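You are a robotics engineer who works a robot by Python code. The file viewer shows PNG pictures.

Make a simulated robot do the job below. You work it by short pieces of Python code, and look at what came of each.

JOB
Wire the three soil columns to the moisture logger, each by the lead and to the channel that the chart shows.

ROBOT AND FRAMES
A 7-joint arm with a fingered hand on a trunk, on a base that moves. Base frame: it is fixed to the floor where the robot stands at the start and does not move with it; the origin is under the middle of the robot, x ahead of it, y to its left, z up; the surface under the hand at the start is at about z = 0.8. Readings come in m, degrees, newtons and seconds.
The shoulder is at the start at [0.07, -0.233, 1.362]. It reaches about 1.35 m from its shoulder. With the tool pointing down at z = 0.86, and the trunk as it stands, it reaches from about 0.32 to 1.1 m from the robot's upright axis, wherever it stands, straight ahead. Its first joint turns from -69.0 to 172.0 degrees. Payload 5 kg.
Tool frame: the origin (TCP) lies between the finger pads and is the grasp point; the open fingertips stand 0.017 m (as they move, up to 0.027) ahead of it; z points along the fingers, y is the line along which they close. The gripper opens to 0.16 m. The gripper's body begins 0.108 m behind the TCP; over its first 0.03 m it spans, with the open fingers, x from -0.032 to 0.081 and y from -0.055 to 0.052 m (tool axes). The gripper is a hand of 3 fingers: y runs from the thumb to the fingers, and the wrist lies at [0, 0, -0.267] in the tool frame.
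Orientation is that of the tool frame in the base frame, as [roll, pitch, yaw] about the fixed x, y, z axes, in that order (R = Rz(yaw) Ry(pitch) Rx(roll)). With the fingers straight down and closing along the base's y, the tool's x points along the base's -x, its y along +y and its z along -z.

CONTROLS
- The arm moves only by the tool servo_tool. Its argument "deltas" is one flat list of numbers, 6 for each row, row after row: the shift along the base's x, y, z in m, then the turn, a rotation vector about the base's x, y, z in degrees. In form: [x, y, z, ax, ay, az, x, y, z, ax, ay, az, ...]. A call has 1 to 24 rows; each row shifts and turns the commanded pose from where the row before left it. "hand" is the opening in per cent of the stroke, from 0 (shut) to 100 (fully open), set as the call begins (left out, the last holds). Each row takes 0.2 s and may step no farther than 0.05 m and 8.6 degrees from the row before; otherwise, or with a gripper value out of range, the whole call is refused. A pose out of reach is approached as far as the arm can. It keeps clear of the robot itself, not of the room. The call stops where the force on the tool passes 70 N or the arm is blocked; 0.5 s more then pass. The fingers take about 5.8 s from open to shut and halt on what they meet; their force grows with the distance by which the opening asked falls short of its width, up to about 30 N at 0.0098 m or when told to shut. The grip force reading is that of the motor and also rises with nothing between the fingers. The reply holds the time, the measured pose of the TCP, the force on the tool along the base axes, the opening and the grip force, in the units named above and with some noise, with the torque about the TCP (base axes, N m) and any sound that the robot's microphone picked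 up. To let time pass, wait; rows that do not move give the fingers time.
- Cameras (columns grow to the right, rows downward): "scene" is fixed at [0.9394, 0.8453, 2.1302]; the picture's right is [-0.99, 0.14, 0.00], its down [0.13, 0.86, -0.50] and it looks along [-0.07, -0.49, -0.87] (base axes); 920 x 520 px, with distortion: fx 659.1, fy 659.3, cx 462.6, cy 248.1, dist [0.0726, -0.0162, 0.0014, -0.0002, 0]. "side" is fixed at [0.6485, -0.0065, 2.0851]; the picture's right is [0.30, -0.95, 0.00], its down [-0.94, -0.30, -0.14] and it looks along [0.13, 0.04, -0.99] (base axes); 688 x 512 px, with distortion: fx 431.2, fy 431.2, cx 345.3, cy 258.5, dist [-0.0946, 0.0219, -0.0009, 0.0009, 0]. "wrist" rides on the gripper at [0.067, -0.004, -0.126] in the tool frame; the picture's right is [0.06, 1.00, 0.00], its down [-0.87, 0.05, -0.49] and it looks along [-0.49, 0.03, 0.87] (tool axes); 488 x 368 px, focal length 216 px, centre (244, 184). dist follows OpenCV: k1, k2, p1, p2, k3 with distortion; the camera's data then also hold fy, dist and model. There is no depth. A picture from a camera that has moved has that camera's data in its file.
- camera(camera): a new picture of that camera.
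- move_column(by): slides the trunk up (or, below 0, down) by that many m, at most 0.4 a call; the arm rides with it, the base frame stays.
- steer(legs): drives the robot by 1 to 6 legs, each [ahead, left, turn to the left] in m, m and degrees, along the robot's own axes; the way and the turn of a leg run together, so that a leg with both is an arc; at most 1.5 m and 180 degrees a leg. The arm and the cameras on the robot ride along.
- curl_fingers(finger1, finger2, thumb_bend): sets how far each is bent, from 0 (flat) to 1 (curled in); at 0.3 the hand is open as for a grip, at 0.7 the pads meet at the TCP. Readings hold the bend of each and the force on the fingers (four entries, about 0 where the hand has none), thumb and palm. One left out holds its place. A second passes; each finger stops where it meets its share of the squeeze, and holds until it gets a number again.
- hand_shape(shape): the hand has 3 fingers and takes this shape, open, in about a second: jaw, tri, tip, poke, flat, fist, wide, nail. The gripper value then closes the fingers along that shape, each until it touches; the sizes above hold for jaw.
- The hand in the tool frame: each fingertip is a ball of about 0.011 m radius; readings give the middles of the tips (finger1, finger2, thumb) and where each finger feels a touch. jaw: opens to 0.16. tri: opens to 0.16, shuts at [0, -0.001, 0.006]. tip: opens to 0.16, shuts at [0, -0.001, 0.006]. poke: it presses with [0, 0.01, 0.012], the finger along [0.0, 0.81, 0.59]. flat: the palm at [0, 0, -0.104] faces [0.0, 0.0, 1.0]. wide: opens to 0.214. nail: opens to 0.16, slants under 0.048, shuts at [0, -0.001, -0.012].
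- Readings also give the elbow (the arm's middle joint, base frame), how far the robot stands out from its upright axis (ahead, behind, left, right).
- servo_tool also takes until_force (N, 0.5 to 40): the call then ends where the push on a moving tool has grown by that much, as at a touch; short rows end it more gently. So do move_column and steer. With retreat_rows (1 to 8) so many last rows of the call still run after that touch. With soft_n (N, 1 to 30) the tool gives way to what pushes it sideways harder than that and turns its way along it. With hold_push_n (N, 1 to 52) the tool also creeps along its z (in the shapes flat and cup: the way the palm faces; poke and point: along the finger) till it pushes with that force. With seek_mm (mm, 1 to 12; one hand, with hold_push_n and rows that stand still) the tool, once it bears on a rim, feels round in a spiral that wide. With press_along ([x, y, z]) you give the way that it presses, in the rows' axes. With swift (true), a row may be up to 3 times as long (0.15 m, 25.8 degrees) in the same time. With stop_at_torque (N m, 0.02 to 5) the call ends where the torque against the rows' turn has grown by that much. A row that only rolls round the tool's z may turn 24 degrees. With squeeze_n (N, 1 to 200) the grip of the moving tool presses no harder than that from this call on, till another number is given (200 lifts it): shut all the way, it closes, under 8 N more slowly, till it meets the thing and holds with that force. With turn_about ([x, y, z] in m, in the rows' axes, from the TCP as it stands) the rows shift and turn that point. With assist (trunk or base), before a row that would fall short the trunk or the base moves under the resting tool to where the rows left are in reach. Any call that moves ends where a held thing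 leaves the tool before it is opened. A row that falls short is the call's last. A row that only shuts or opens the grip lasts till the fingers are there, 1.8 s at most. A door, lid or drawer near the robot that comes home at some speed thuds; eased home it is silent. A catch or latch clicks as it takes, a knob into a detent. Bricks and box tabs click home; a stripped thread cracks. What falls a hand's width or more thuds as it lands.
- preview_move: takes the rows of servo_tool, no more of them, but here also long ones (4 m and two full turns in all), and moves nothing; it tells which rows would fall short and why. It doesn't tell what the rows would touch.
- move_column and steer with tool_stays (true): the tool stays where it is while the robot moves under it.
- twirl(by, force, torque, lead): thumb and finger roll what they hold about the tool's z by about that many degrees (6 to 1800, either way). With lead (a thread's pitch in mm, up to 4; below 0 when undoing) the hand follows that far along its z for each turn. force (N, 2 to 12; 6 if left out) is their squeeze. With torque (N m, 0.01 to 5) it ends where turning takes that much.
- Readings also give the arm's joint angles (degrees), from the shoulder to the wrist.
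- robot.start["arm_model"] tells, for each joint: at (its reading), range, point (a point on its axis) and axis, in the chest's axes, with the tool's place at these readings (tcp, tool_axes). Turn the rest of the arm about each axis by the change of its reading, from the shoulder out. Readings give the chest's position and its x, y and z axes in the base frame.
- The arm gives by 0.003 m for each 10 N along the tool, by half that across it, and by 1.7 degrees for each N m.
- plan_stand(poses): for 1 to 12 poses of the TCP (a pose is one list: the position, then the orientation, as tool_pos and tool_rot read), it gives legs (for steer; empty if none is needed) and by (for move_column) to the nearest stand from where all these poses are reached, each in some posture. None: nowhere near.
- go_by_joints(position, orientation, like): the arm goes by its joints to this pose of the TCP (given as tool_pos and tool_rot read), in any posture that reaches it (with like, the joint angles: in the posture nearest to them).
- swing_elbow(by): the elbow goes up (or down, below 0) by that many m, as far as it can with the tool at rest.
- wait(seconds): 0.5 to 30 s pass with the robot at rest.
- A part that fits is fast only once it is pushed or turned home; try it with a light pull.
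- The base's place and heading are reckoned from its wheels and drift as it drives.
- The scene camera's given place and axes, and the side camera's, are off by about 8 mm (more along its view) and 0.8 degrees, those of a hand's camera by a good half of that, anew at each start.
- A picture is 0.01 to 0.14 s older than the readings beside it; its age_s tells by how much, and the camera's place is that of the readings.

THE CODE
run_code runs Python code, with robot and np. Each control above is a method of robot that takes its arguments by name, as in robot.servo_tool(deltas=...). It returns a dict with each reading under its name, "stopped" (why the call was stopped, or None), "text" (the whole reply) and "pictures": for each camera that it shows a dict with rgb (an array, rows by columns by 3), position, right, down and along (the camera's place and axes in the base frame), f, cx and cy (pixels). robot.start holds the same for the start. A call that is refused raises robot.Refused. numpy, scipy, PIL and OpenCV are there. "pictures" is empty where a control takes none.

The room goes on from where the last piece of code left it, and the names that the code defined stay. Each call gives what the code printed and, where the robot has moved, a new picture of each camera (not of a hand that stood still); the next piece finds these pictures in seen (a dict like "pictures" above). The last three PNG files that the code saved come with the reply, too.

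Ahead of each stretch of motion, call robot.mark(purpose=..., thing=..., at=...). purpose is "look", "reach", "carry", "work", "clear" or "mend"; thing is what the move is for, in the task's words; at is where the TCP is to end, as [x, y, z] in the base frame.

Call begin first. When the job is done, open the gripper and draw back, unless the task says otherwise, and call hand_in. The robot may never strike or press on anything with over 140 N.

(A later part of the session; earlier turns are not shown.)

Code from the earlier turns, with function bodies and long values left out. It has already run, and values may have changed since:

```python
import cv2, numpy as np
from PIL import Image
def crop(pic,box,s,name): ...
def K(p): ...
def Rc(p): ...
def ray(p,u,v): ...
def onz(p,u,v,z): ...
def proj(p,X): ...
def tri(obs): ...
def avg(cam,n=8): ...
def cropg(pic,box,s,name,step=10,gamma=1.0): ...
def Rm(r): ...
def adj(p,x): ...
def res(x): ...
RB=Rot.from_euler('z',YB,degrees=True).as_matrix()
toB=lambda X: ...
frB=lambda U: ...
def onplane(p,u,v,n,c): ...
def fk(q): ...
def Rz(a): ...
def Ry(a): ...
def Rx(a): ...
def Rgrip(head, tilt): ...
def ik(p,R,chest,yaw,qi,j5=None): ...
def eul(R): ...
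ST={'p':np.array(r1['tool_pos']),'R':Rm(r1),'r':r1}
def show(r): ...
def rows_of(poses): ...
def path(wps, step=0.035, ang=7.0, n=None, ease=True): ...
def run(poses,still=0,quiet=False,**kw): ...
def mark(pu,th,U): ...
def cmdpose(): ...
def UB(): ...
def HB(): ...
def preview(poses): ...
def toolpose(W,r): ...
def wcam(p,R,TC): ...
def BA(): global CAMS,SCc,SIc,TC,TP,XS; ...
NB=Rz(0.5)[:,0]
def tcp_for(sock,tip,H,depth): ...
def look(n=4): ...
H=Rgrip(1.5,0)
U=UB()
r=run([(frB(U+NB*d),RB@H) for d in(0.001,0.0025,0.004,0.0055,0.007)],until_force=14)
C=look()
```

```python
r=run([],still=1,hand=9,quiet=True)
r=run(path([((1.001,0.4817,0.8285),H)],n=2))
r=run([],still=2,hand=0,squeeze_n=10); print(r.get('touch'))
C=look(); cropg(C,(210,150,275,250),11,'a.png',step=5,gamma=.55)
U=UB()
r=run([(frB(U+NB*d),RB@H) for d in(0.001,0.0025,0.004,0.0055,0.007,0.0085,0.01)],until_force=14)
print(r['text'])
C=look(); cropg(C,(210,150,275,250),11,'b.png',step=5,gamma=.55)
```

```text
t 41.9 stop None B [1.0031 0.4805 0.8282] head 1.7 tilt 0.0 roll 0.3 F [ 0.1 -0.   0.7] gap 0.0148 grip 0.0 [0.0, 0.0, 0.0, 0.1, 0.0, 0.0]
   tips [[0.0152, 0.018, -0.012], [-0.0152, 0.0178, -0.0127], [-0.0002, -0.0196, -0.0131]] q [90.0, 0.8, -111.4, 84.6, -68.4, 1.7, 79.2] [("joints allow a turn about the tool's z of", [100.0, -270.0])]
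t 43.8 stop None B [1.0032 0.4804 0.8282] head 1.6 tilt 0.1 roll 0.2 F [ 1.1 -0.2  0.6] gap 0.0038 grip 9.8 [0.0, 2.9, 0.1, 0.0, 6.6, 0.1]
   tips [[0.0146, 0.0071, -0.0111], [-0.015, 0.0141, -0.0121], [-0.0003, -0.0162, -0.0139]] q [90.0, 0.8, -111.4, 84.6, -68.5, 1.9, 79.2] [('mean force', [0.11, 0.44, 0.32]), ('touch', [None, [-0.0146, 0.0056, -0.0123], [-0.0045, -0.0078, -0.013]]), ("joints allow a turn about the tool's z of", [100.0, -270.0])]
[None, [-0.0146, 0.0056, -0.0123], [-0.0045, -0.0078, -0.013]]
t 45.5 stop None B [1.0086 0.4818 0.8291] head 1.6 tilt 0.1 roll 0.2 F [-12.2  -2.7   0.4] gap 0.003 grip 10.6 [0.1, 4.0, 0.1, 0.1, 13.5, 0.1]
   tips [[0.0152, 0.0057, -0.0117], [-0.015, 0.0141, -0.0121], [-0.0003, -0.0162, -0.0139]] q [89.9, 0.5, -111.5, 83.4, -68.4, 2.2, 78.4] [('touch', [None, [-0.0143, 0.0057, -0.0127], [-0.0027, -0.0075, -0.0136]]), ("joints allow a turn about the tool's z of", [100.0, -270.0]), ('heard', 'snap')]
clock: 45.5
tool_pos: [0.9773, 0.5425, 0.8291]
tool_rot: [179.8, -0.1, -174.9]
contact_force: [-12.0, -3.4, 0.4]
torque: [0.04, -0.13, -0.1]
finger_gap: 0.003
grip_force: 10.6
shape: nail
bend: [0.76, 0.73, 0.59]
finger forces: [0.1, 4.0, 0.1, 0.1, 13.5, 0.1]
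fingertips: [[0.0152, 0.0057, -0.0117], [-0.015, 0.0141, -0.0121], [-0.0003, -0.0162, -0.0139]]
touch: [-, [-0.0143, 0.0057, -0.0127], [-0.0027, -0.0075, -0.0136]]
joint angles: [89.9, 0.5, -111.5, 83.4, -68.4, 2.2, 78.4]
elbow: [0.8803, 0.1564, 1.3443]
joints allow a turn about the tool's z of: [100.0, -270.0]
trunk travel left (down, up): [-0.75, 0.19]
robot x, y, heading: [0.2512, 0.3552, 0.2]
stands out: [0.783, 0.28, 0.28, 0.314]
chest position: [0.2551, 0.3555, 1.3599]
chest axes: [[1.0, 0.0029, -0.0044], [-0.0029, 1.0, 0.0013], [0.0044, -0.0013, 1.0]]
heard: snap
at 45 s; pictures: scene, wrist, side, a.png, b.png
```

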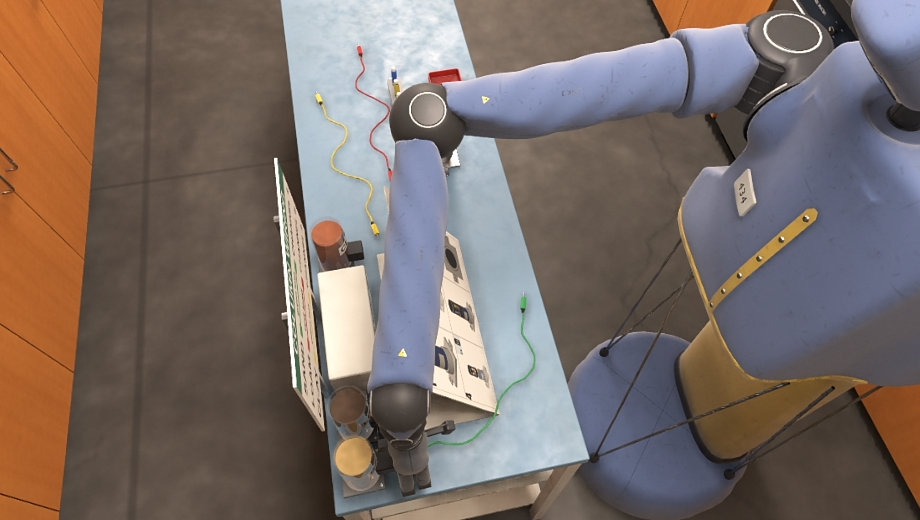

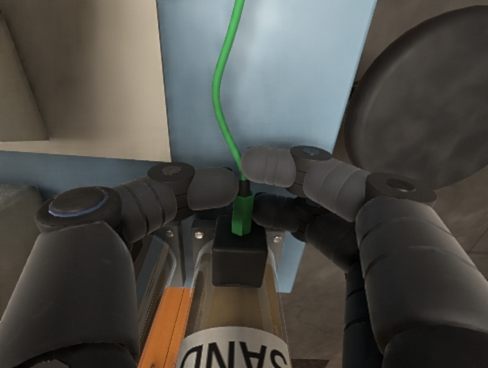

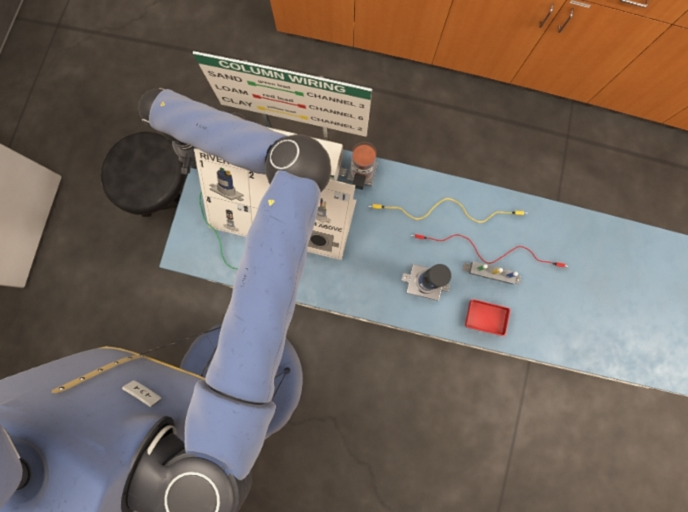

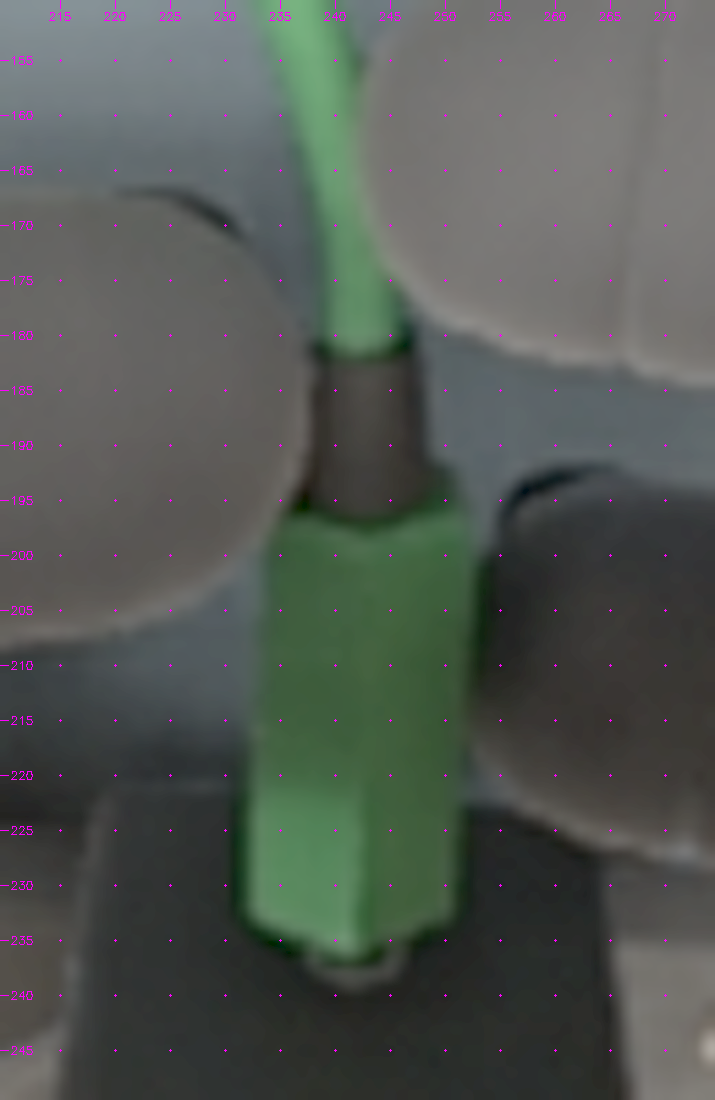

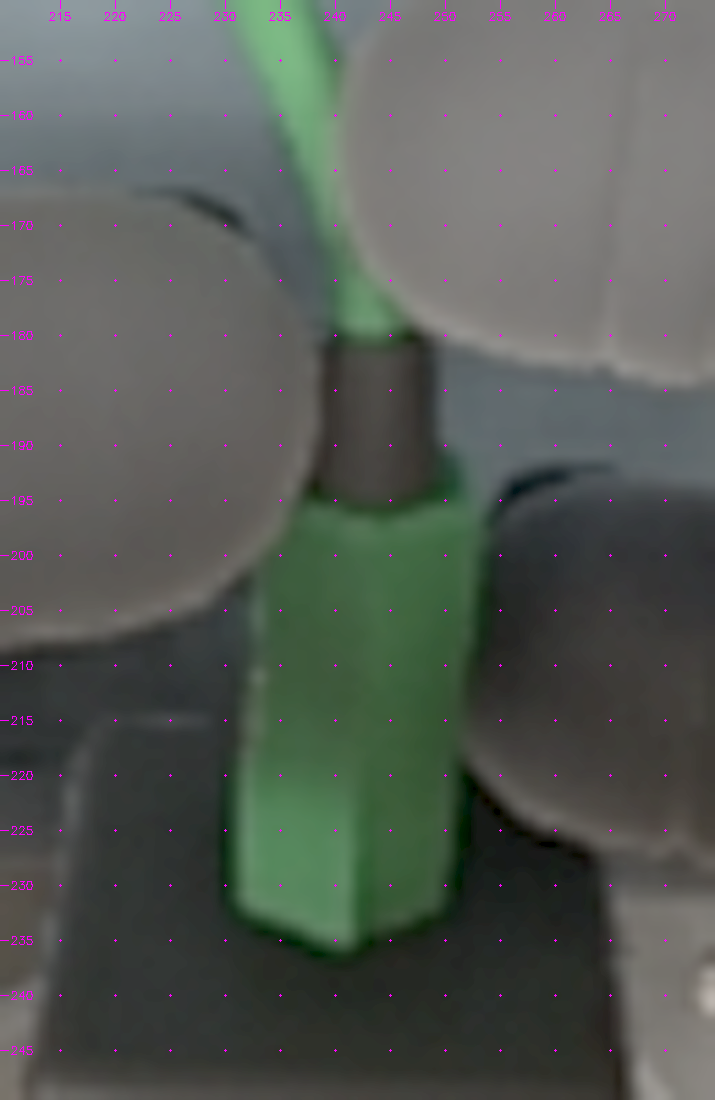

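```python
U=UB()
r=run([(frB(U-NB*d),RB@H) for d in(0.002,0.004)],still=3)
C=look(); cropg(C,(210,150,275,250),8,'a.png',step=5,gamma=.55)
cropg(C,(0,0,200,368),3.2,'b.png',step=10,gamma=.5)
```

```text
t 46.5 stop None B [1.008  0.4821 0.8287] head 1.6 tilt 0.1 roll 0.2 F [-2.3 -1.2 -0.7] gap 0.0029 grip 10.5 [0.0, 3.9, 0.0, 0.0, 10.9, 0.0]
   tips [[0.0152, 0.0057, -0.0117], [-0.015, 0.0141, -0.0121], [-0.0003, -0.0162, -0.0139]] q [89.9, 0.6, -111.4, 83.7, -68.5, 2.0, 78.7] [('mean force', [-2.12, -1.45, 0.32]), ('touch', [None, [-0.015, 0.0056, -0.013], [-0.0041, -0.0071, -0.014]]), ("joints allow a turn about the tool's z of", [100.0, -270.0])]
at 47 s; pictures: scene, wrist, side, a.png, b.png
```

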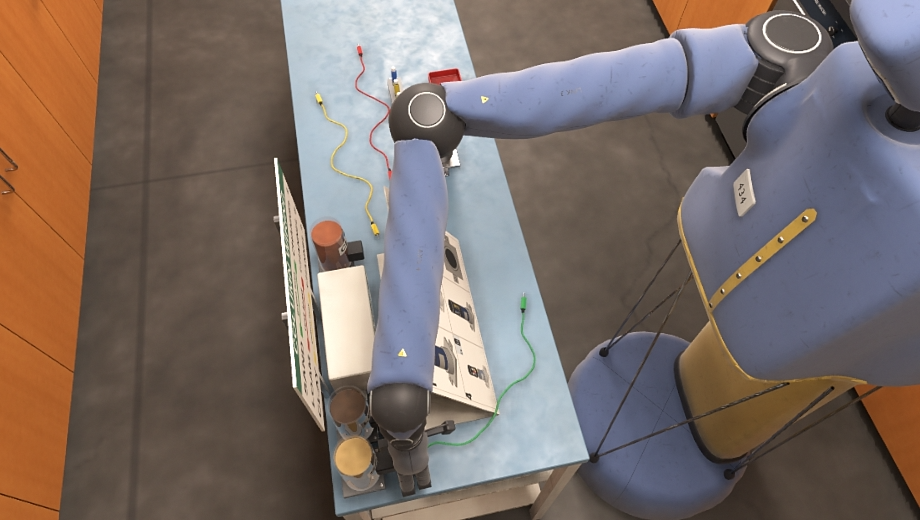

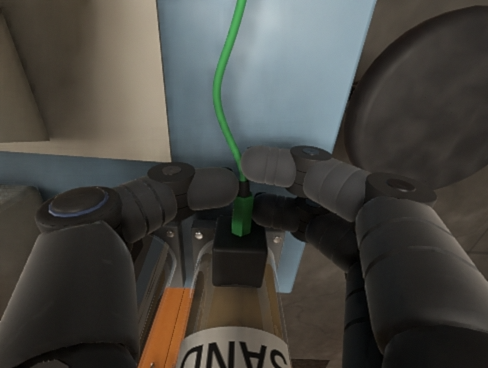

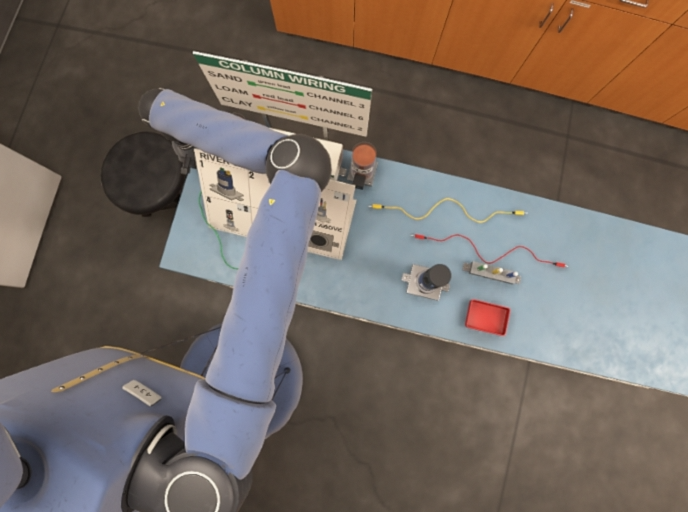

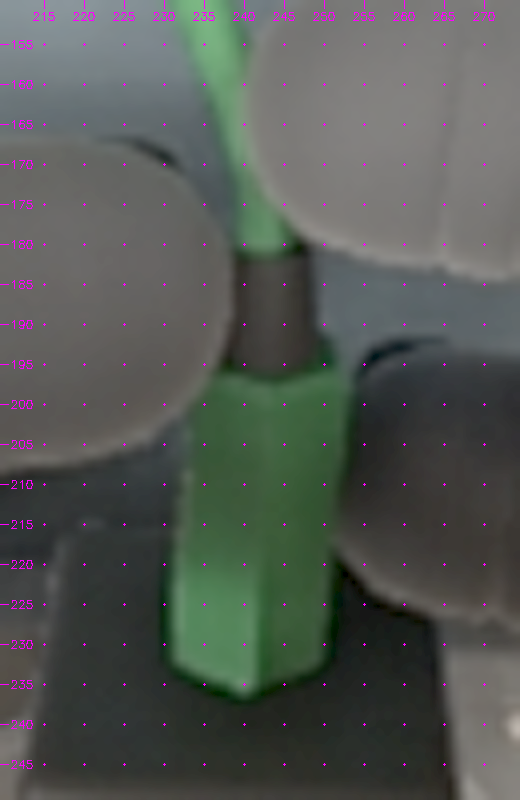

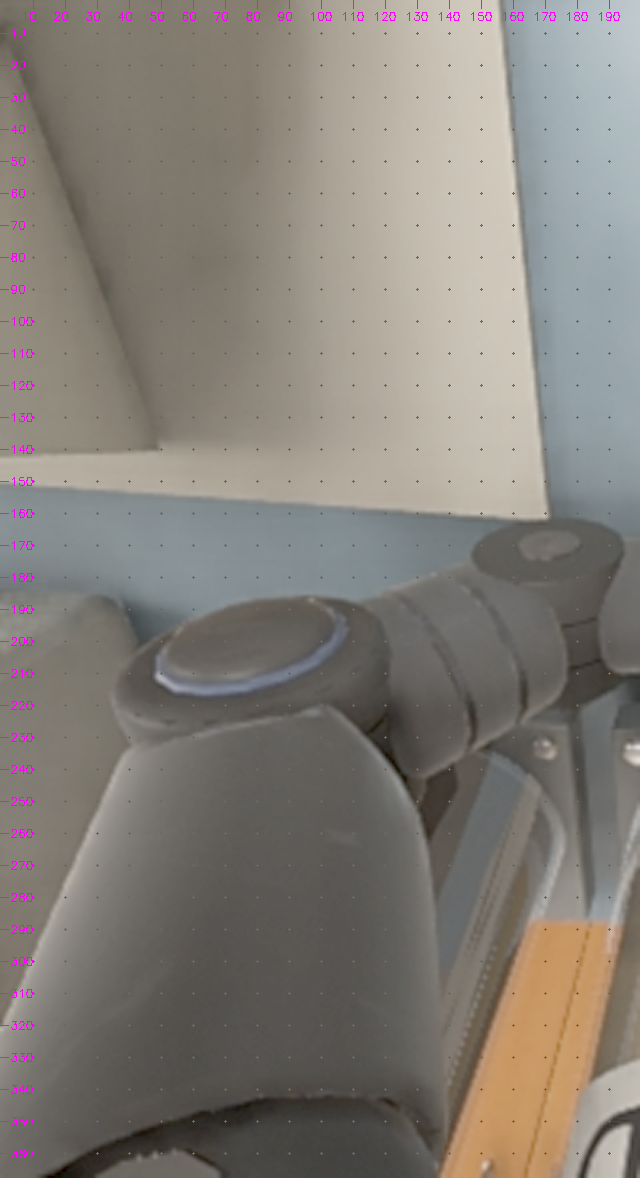

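```python
r=run([(frB(UB()-NB*0.002),RB@H)],still=3)
C=look(); cropg(C,(210,150,275,250),8,'a.png',step=5,gamma=.55)
if toB(r['mean force'])[0]>1.0:
    mark('clear','green lead',(0.995,0.49,0.875))
    r=run([],still=1,hand=11,quiet=True)
    r=run(path([((1.005,0.482,0.85),H),((0.995,0.495,0.885),Rgrip(-10,0))],n=3))
Rs=Rz(0.5)@Ry(30)@Rgrip(-90,0)
print(preview(path([((1.0,0.53,0.97),Rgrip(-35,0)),((1.01,0.51,1.09),Ry(8)@Rgrip(-60,0)),((1.005,0.38,1.135),Ry(20)@Rgrip(-80,0)),((0.994,0.216,1.102),Rs)])))
cropg(seen['scene'],(490,280,560,430),7,'b.png')
```

```text
t 47.4 stop None B [1.0075 0.4822 0.8288] head 1.5 tilt 0.2 roll 0.2 F [ 1.4 -1.3  0. ] gap 0.0029 grip 9.7 [0.0, 3.7, 0.0, 0.0, 10.0, 0.1]
   tips [[0.0152, 0.0057, -0.0117], [-0.015, 0.0141, -0.0121], [-0.0003, -0.0162, -0.0139]] q [89.9, 0.6, -111.3, 83.8, -68.6, 2.1, 78.7] [('mean force', [2.01, -1.07, 0.38]), ('touch', [None, [-0.0142, 0.005, -0.0131], [-0.0041, -0.0087, -0.0136]]), ("joints allow a turn about the tool's z of", [100.0, -270.0])]
t 49.5 stop None B [0.9959 0.4959 0.8851] head -9.9 tilt 0.0 roll 0.2 F [0.1 0.1 0.2] gap 0.0175 grip 0.1 [0.0, 0.0, 0.0, 0.0, 0.1, 0.1]
   tips [[0.0151, 0.0199, -0.0121], [-0.0153, 0.0193, -0.012], [-0.0006, -0.0208, -0.0131]] q [94.4, 0.0, -110.5, 87.1, -69.5, 5.1, 93.8] [("joints allow a turn about the tool's z of", [80.0, -280.0])]
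every row is in reach
at 49 s; pictures: scene, wrist, side, a.png, b.png
```

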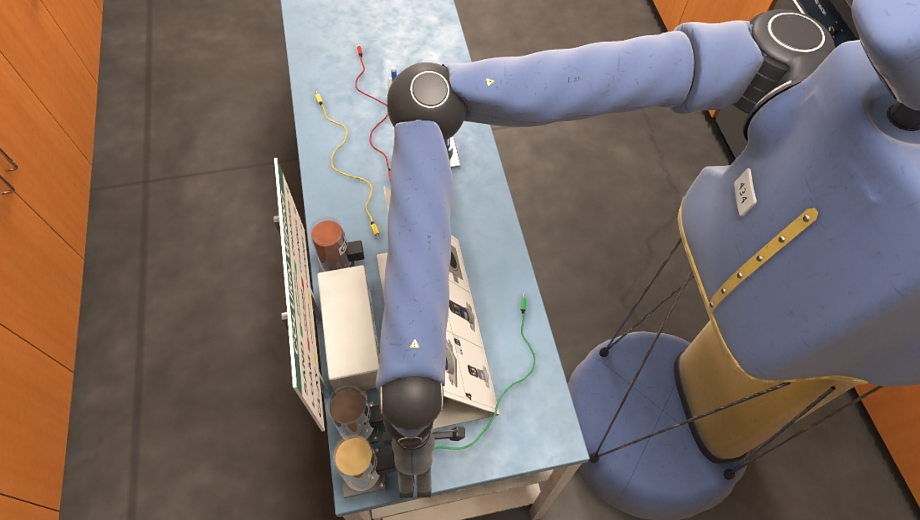

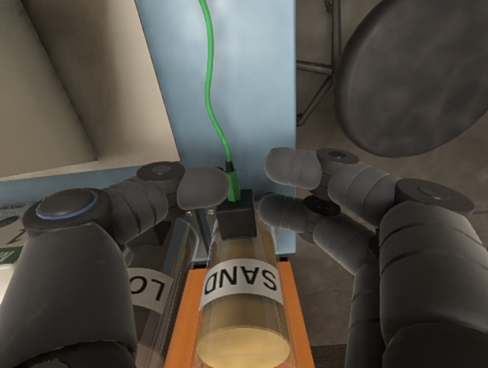

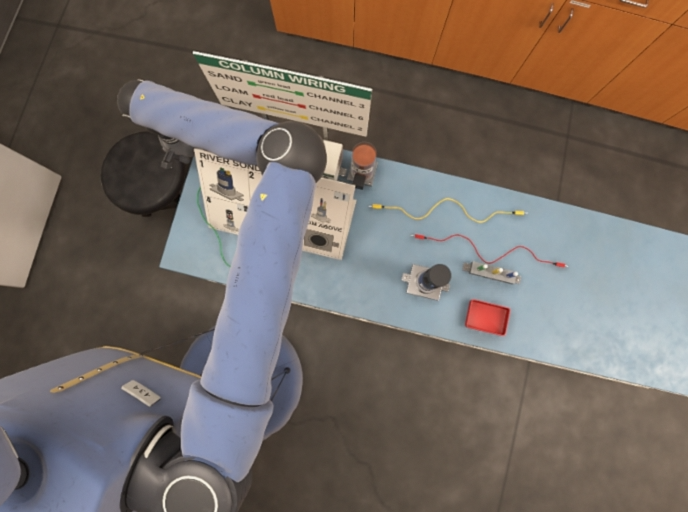

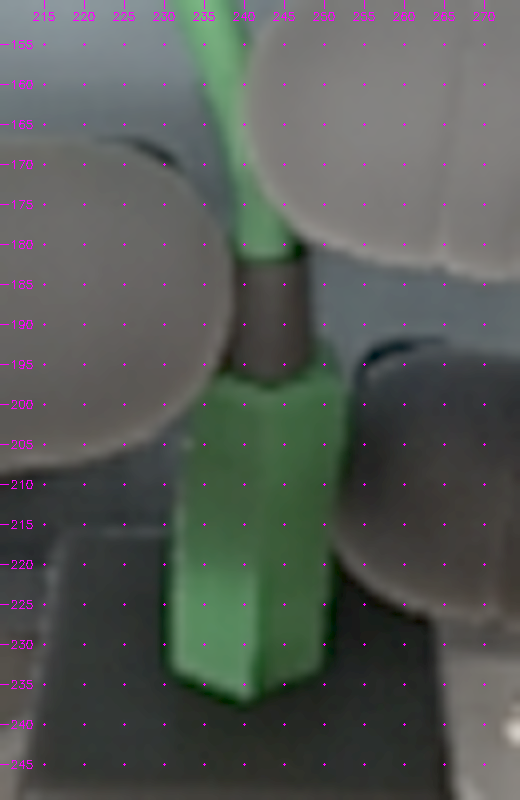

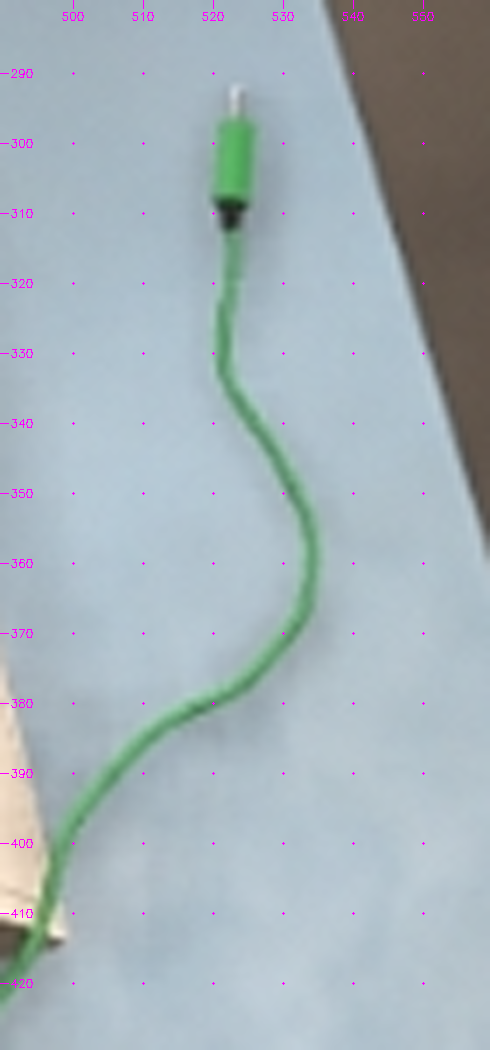

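```python
C8=look()
mark('reach','sonde sign in front of the logger',(0.9565,0.216,1.037))
r=robot.hand_shape(shape='jaw'); ST['r']=r; show(r)
r=run(path([((1.0,0.52,0.94),Rgrip(-30,0)),((1.005,0.525,1.0),Rgrip(-52,0))]),hand=18)
C9=look(1)
cropg(C9,(60,150,330,368),4.5,'a.png',step=10,gamma=.7)
```

```text
t 50.4 stop None B [0.9958 0.496  0.885 ] head -9.8 tilt 0.1 roll 0.2 F [ 1.  -0.2 -0.1] gap 0.1569 grip 0.0 [0.0, 0.1, 0.0, 0.0, 0.1, 0.0]
   tips [[0.015, 0.0839, 0.0077], [-0.0154, 0.0833, 0.0073], [-0.0007, -0.0898, 0.0056]] q [94.4, 0.0, -110.5, 87.1, -69.6, 5.2, 93.7] []
t 52.3 stop None B [1.0046 0.5248 1.0003] head -52.0 tilt 0.0 roll -0.1 F [ 0.2 -0.1  0.4] gap 0.0494 grip 0.1 [0.1, 0.0, 0.1, 0.0, 0.1, 0.0]
   tips [[0.0149, 0.0286, 0.0062], [-0.0151, 0.0295, 0.0066], [-0.0004, -0.044, 0.0048]] q [104.4, -2.7, -109.4, 86.6, -70.9, 15.3, 138.1] [("joints allow a turn about the tool's z of", [40.0, -230.0])]
at 53 s; pictures: scene, wrist, side, a.png
```

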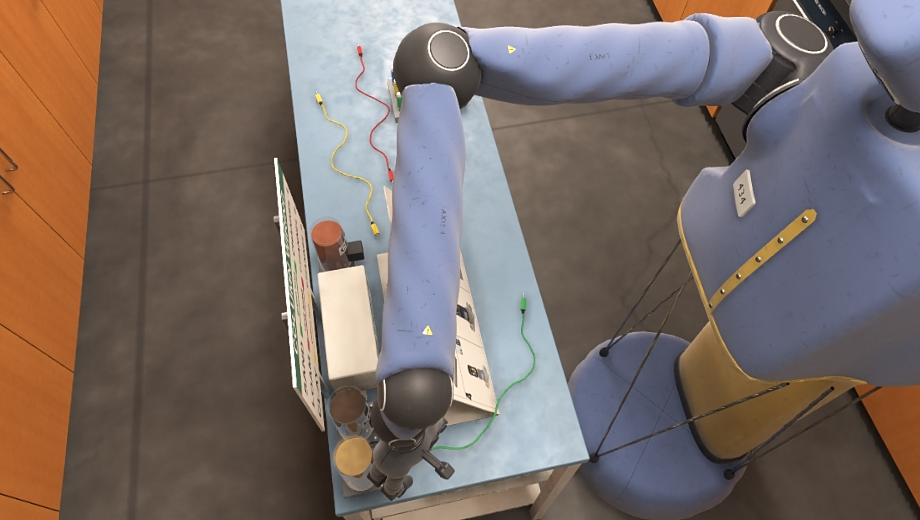

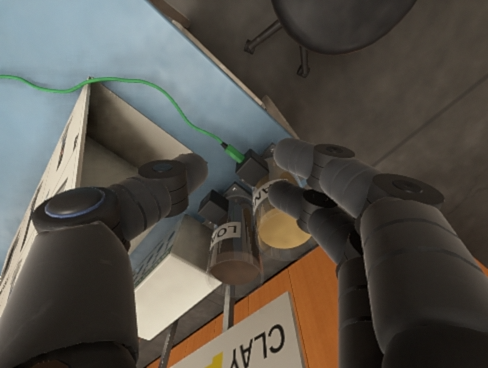

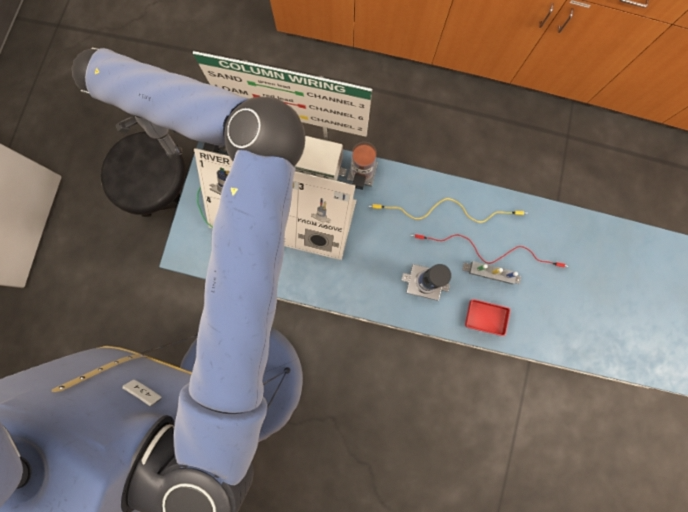

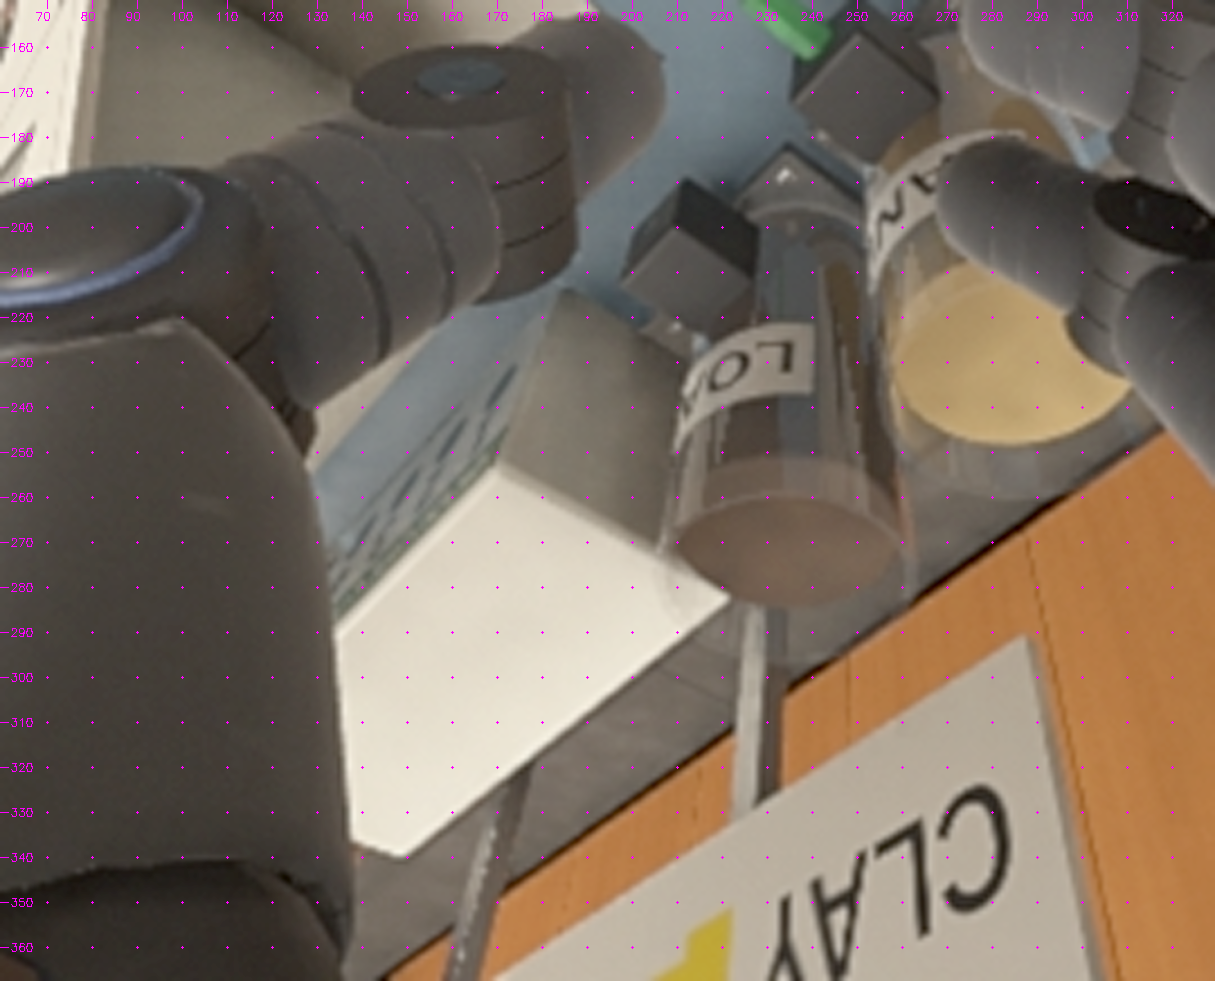

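```python
C9=look(12)
def uface(v): return 1.041+(0.4812-v)*0.0087
def rect(C,name,v0=0.34,v1=0.06,gamma=.8,res=0.00025):
    vs=np.arange(v0,v1,-res); zs=np.arange(0.91,0.79,-res)
    V,Z=np.meshgrid(vs,zs); G=frB(np.stack([uface(V),V,Z],-1).reshape(-1,3))
    uv=proj(C,G).reshape(len(zs),len(vs),2).astype(np.float32)
    im=cv2.remap(C['rgb'],uv[...,0],uv[...,1],cv2.INTER_CUBIC); im=(255*(im/255.)**gamma).astype(np.uint8)
    for v in np.arange(v0,v1,-.02): cv2.putText(im,'|%.2f'%v,(int((v0-v)/res)-1,12),0,.4,(255,0,255),1)
    for z in np.arange(.9,.79,-.02): cv2.putText(im,'_%.2f'%z,(0,int((.91-z)/res)),0,.4,(255,0,255),1)
    Image.fromarray(im).save(name)
rect(C9,'a.png'); rect(C8,'b.png')
cropg(C9,(30,55,150,135),9,'c.png')
```

```text
at 53 s; pictures: a.png, b.png, c.png
```

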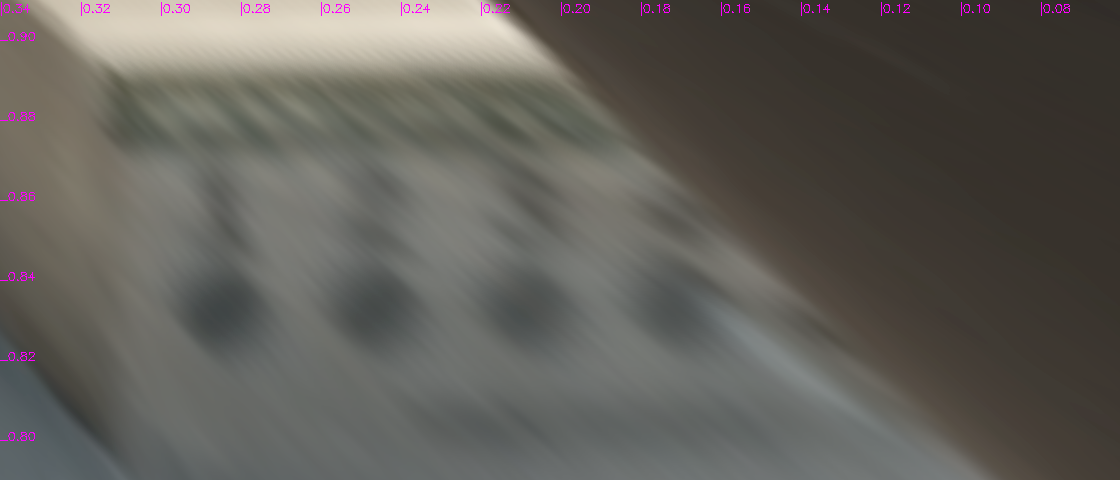

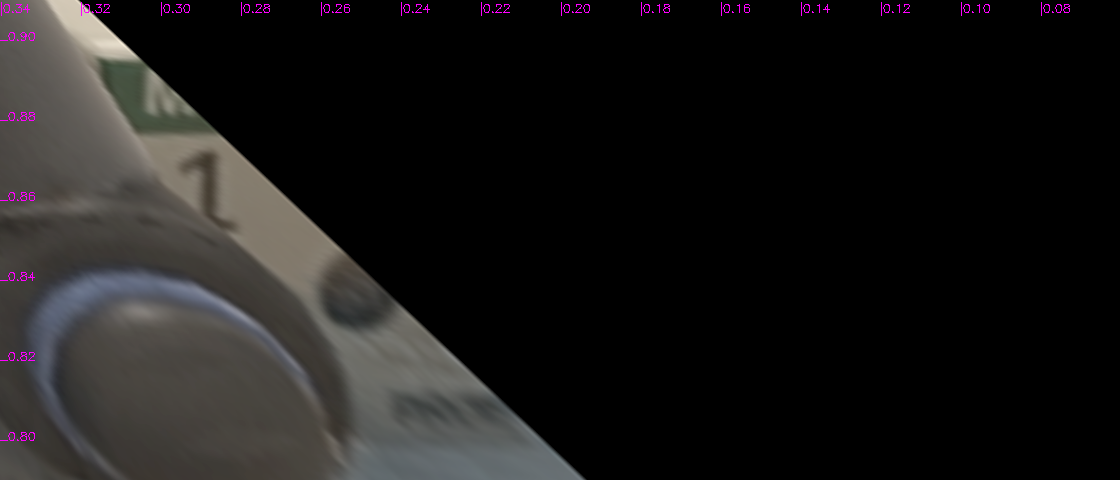

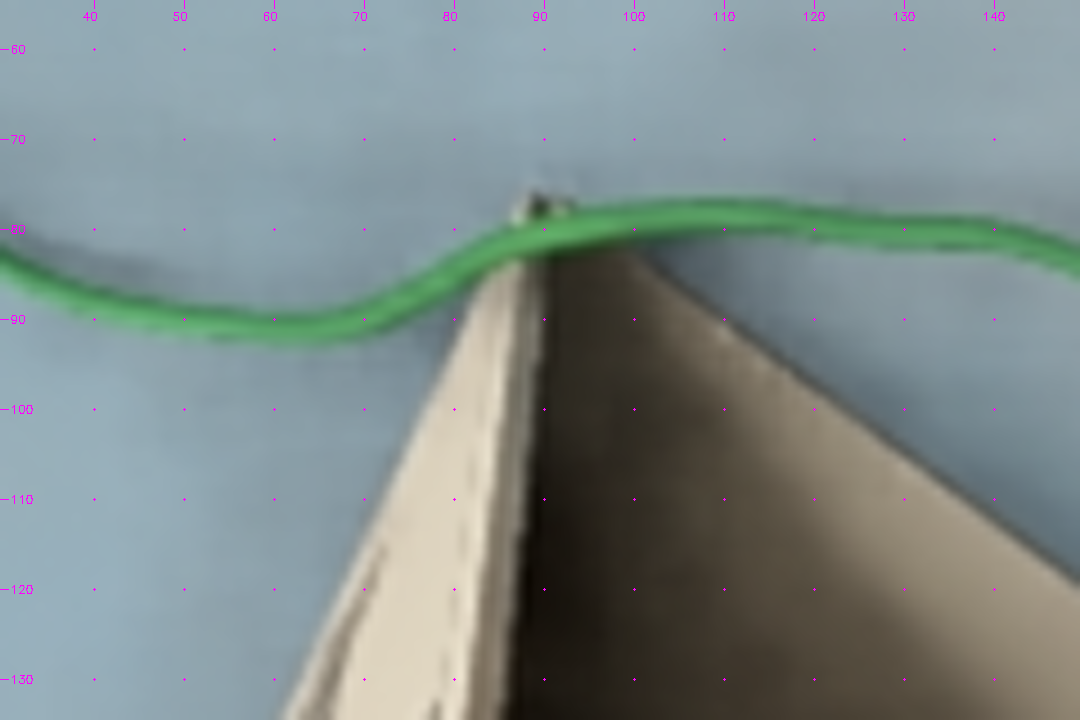

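```python
pp=path([((1.01,0.505,1.09),Ry(6)@Rgrip(-64,0)),((1.005,0.38,1.13),Ry(20)@Rgrip(-80,0)),((0.992,0.216,1.098),Rs)])
print(preview(pp))
r=run(pp,hand=18)
C10=look(); cropg(C10,(130,60,360,368),3.5,'a.png',step=10)
print(proj(C10,[frB((0.974,v,1.0669)) for v in(0.15,0.216,0.28)]))
cropg(seen['scene'],(290,130,460,320),5,'b.png',gamma=.8)
```

```text
every row is in reach
t 55.5 stop None B [0.9922 0.2183 1.0953] head -89.3 tilt 0.5 roll -30.0 F [ 0.2  0.3 -0.1] gap 0.0274 grip 0.0 [0.1, 0.0, 0.0, 0.0, 0.0, 0.0]
   tips [[0.0151, 0.0249, 0.0066], [-0.015, 0.0256, 0.0064], [-0.0001, -0.0253, 0.0044]] q [118.0, 11.3, -132.5, 85.4, -74.2, 56.9, 145.6] [("joints allow a turn about the tool's z of", [30.0, -330.0])]
[[237.35070102 225.22816735]
 [242.54703438 160.13735149]
 [249.89325036  68.11646728]]
at 55 s; pictures: scene, wrist, side, a.png, b.png
```

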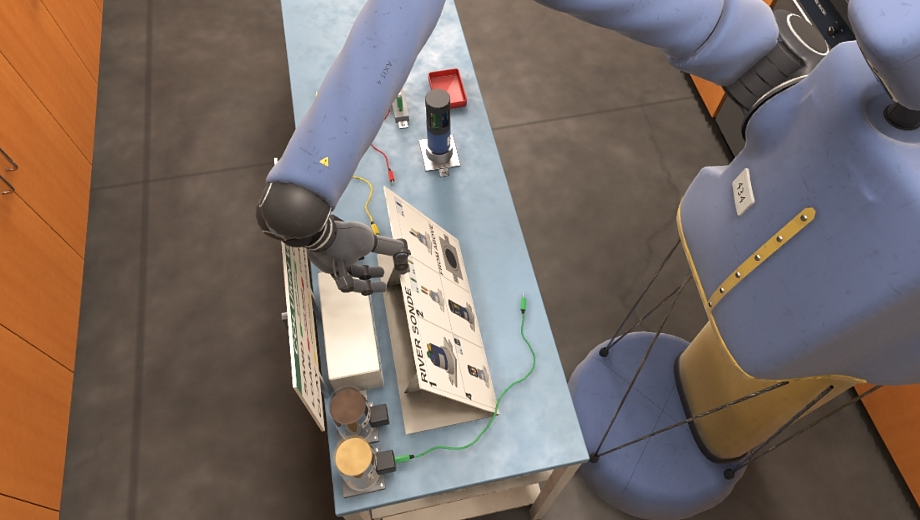

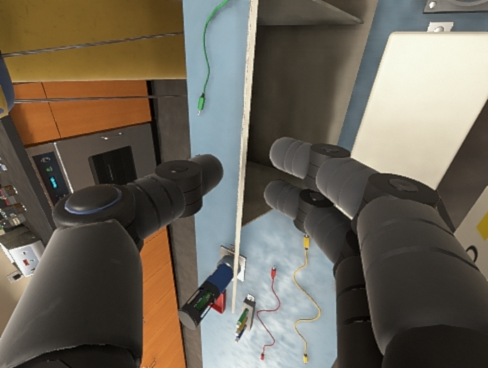

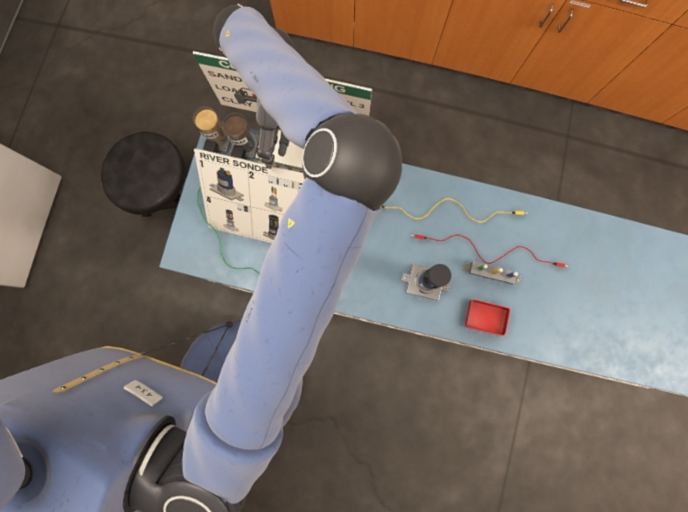

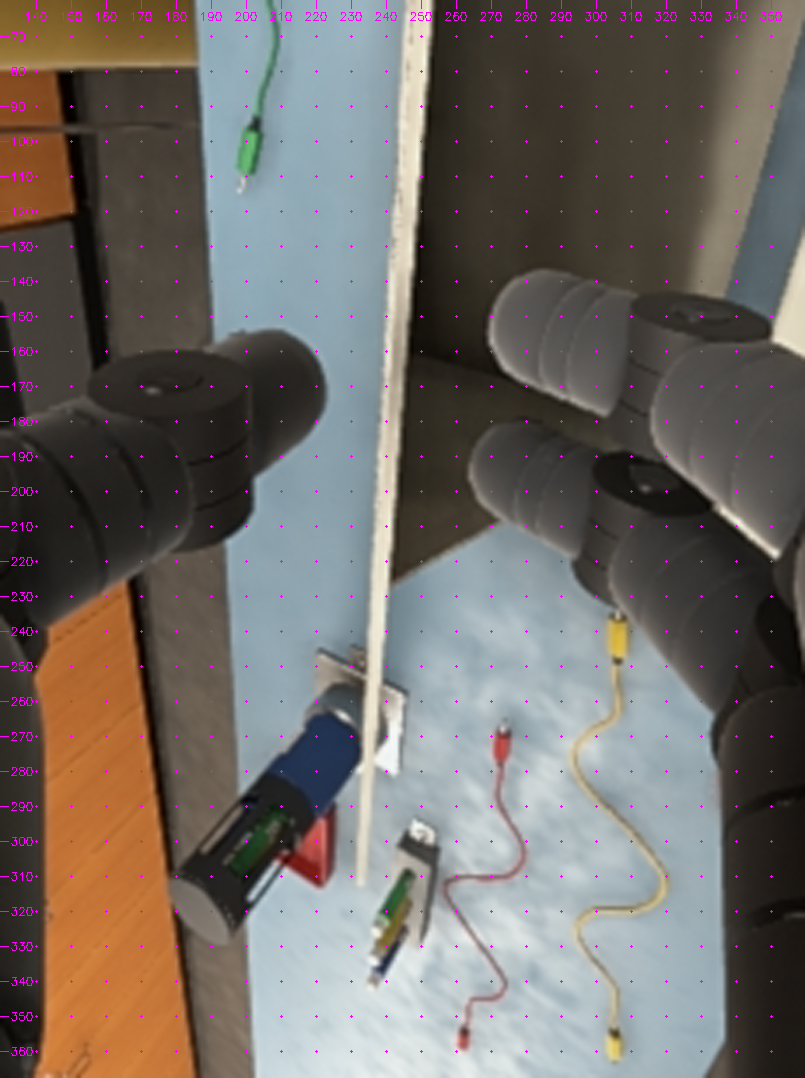

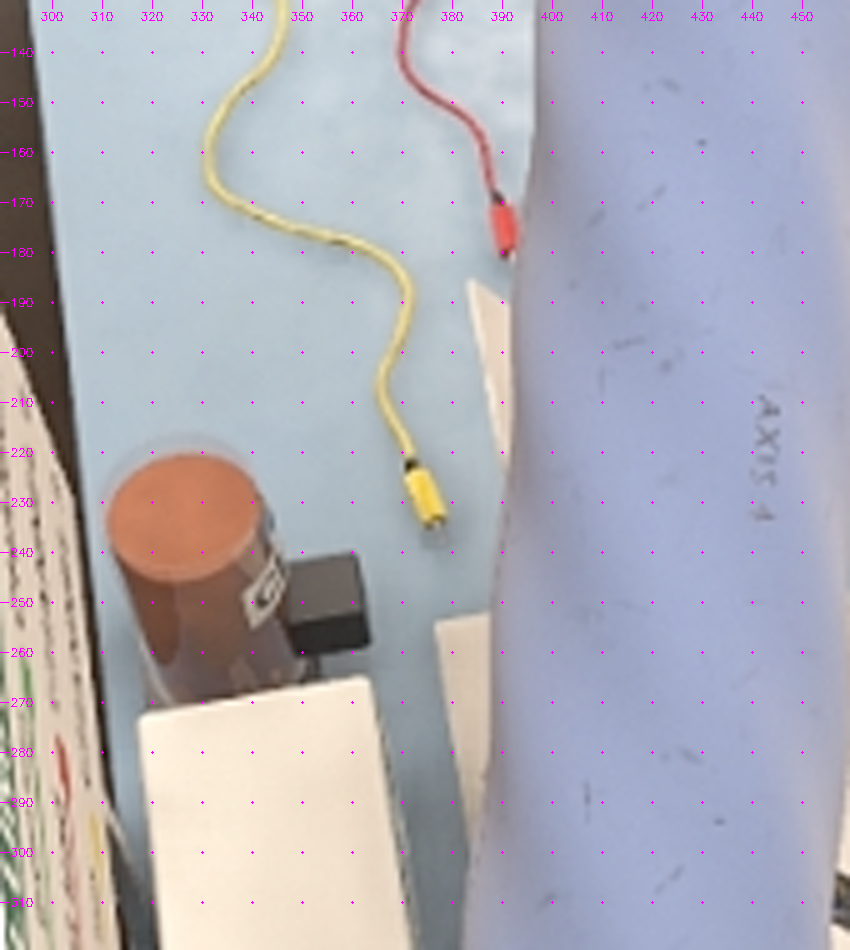

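```python
sl=np.array([0.5,0,0.866]); top=np.array([0.9745,0.216,1.0667])
print(toB(cmdpose()),UB())
r=run(path([(top-0.088*sl+[0.0008,0,0],Rs)],n=6))
r=run([],still=2,hand=0,squeeze_n=25); print(r['torque'])
mark('carry','sonde sign in front of the logger',UB()+[-0.04,0,0])
U=UB()
r=run([(frB(U+[0,0,d]),RB@Rs) for d in(0.001,0.002,0.0035,0.005)],still=3,until_force=10); print(r['torque'])
cropg(seen['scene'],(290,130,460,320),5,'b.png',gamma=.8)
```

```text
[0.99237166 0.21651585 1.09822295] [0.992 0.216 1.098]
t 57.0 stop None B [0.9329 0.2178 0.9888] head -89.2 tilt 0.2 roll -30.0 F [1.2 0.3 0.2] gap 0.0274 grip 0.1 [0.1, 0.0, 0.0, 0.0, 0.0, 0.0]
   tips [[0.0151, 0.0249, 0.0066], [-0.015, 0.0256, 0.0064], [-0.0001, -0.0253, 0.0044]] q [110.2, 16.7, -128.3, 94.7, -68.6, 44.7, 155.8] [("joints allow a turn about the tool's z of", [20.0, -330.0])]
t 58.7 stop None B [0.9328 0.2177 0.989 ] head -89.2 tilt 0.4 roll -30.0 F [-0.4  0.1  0.5] gap 0.0 grip 24.4 [10.5, 10.6, 0.0, 0.0, 21.8, 0.0]
   tips [[0.015, 0.0102, 0.0055], [-0.0152, 0.0098, 0.0059], [0.0001, -0.0103, 0.0038]] q [110.2, 16.8, -128.3, 94.7, -68.6, 44.7, 155.8] [('mean force', [-0.02, 0.18, 0.16]), ('touch', [[0.0154, 0.0013, 0.0045], [-0.015, 0.0017, 0.0058], [-0.0004, -0.0008, 0.0045]]), ("joints allow a turn about the tool's z of", [20.0, -330.0])]
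[0.03, 0.0, -0.01]
t 60.3 stop None B [0.9311 0.2163 0.9941] head -89.3 tilt 0.3 roll -29.9 F [-0.9 -0.1 -3.2] gap 0.0 grip 25.4 [12.0, 11.5, 0.0, 0.0, 22.0, 0.0]
   tips [[0.015, 0.0102, 0.0055], [-0.0152, 0.0098, 0.0059], [0.0001, -0.0103, 0.0038]] q [111.0, 16.7, -128.9, 95.1, -67.9, 45.2, 156.2] [('mean force', [-0.21, 0.02, -2.5]), ('touch', [[0.0154, 0.0016, 0.0059], [-0.0148, 0.0027, 0.0061], [-0.0006, -0.0007, 0.0043]]), ("joints allow a turn about the tool's z of", [20.0, -330.0])]
[-0.06, -0.04, 0.03]
at 60 s; pictures: scene, wrist, side, b.png
```

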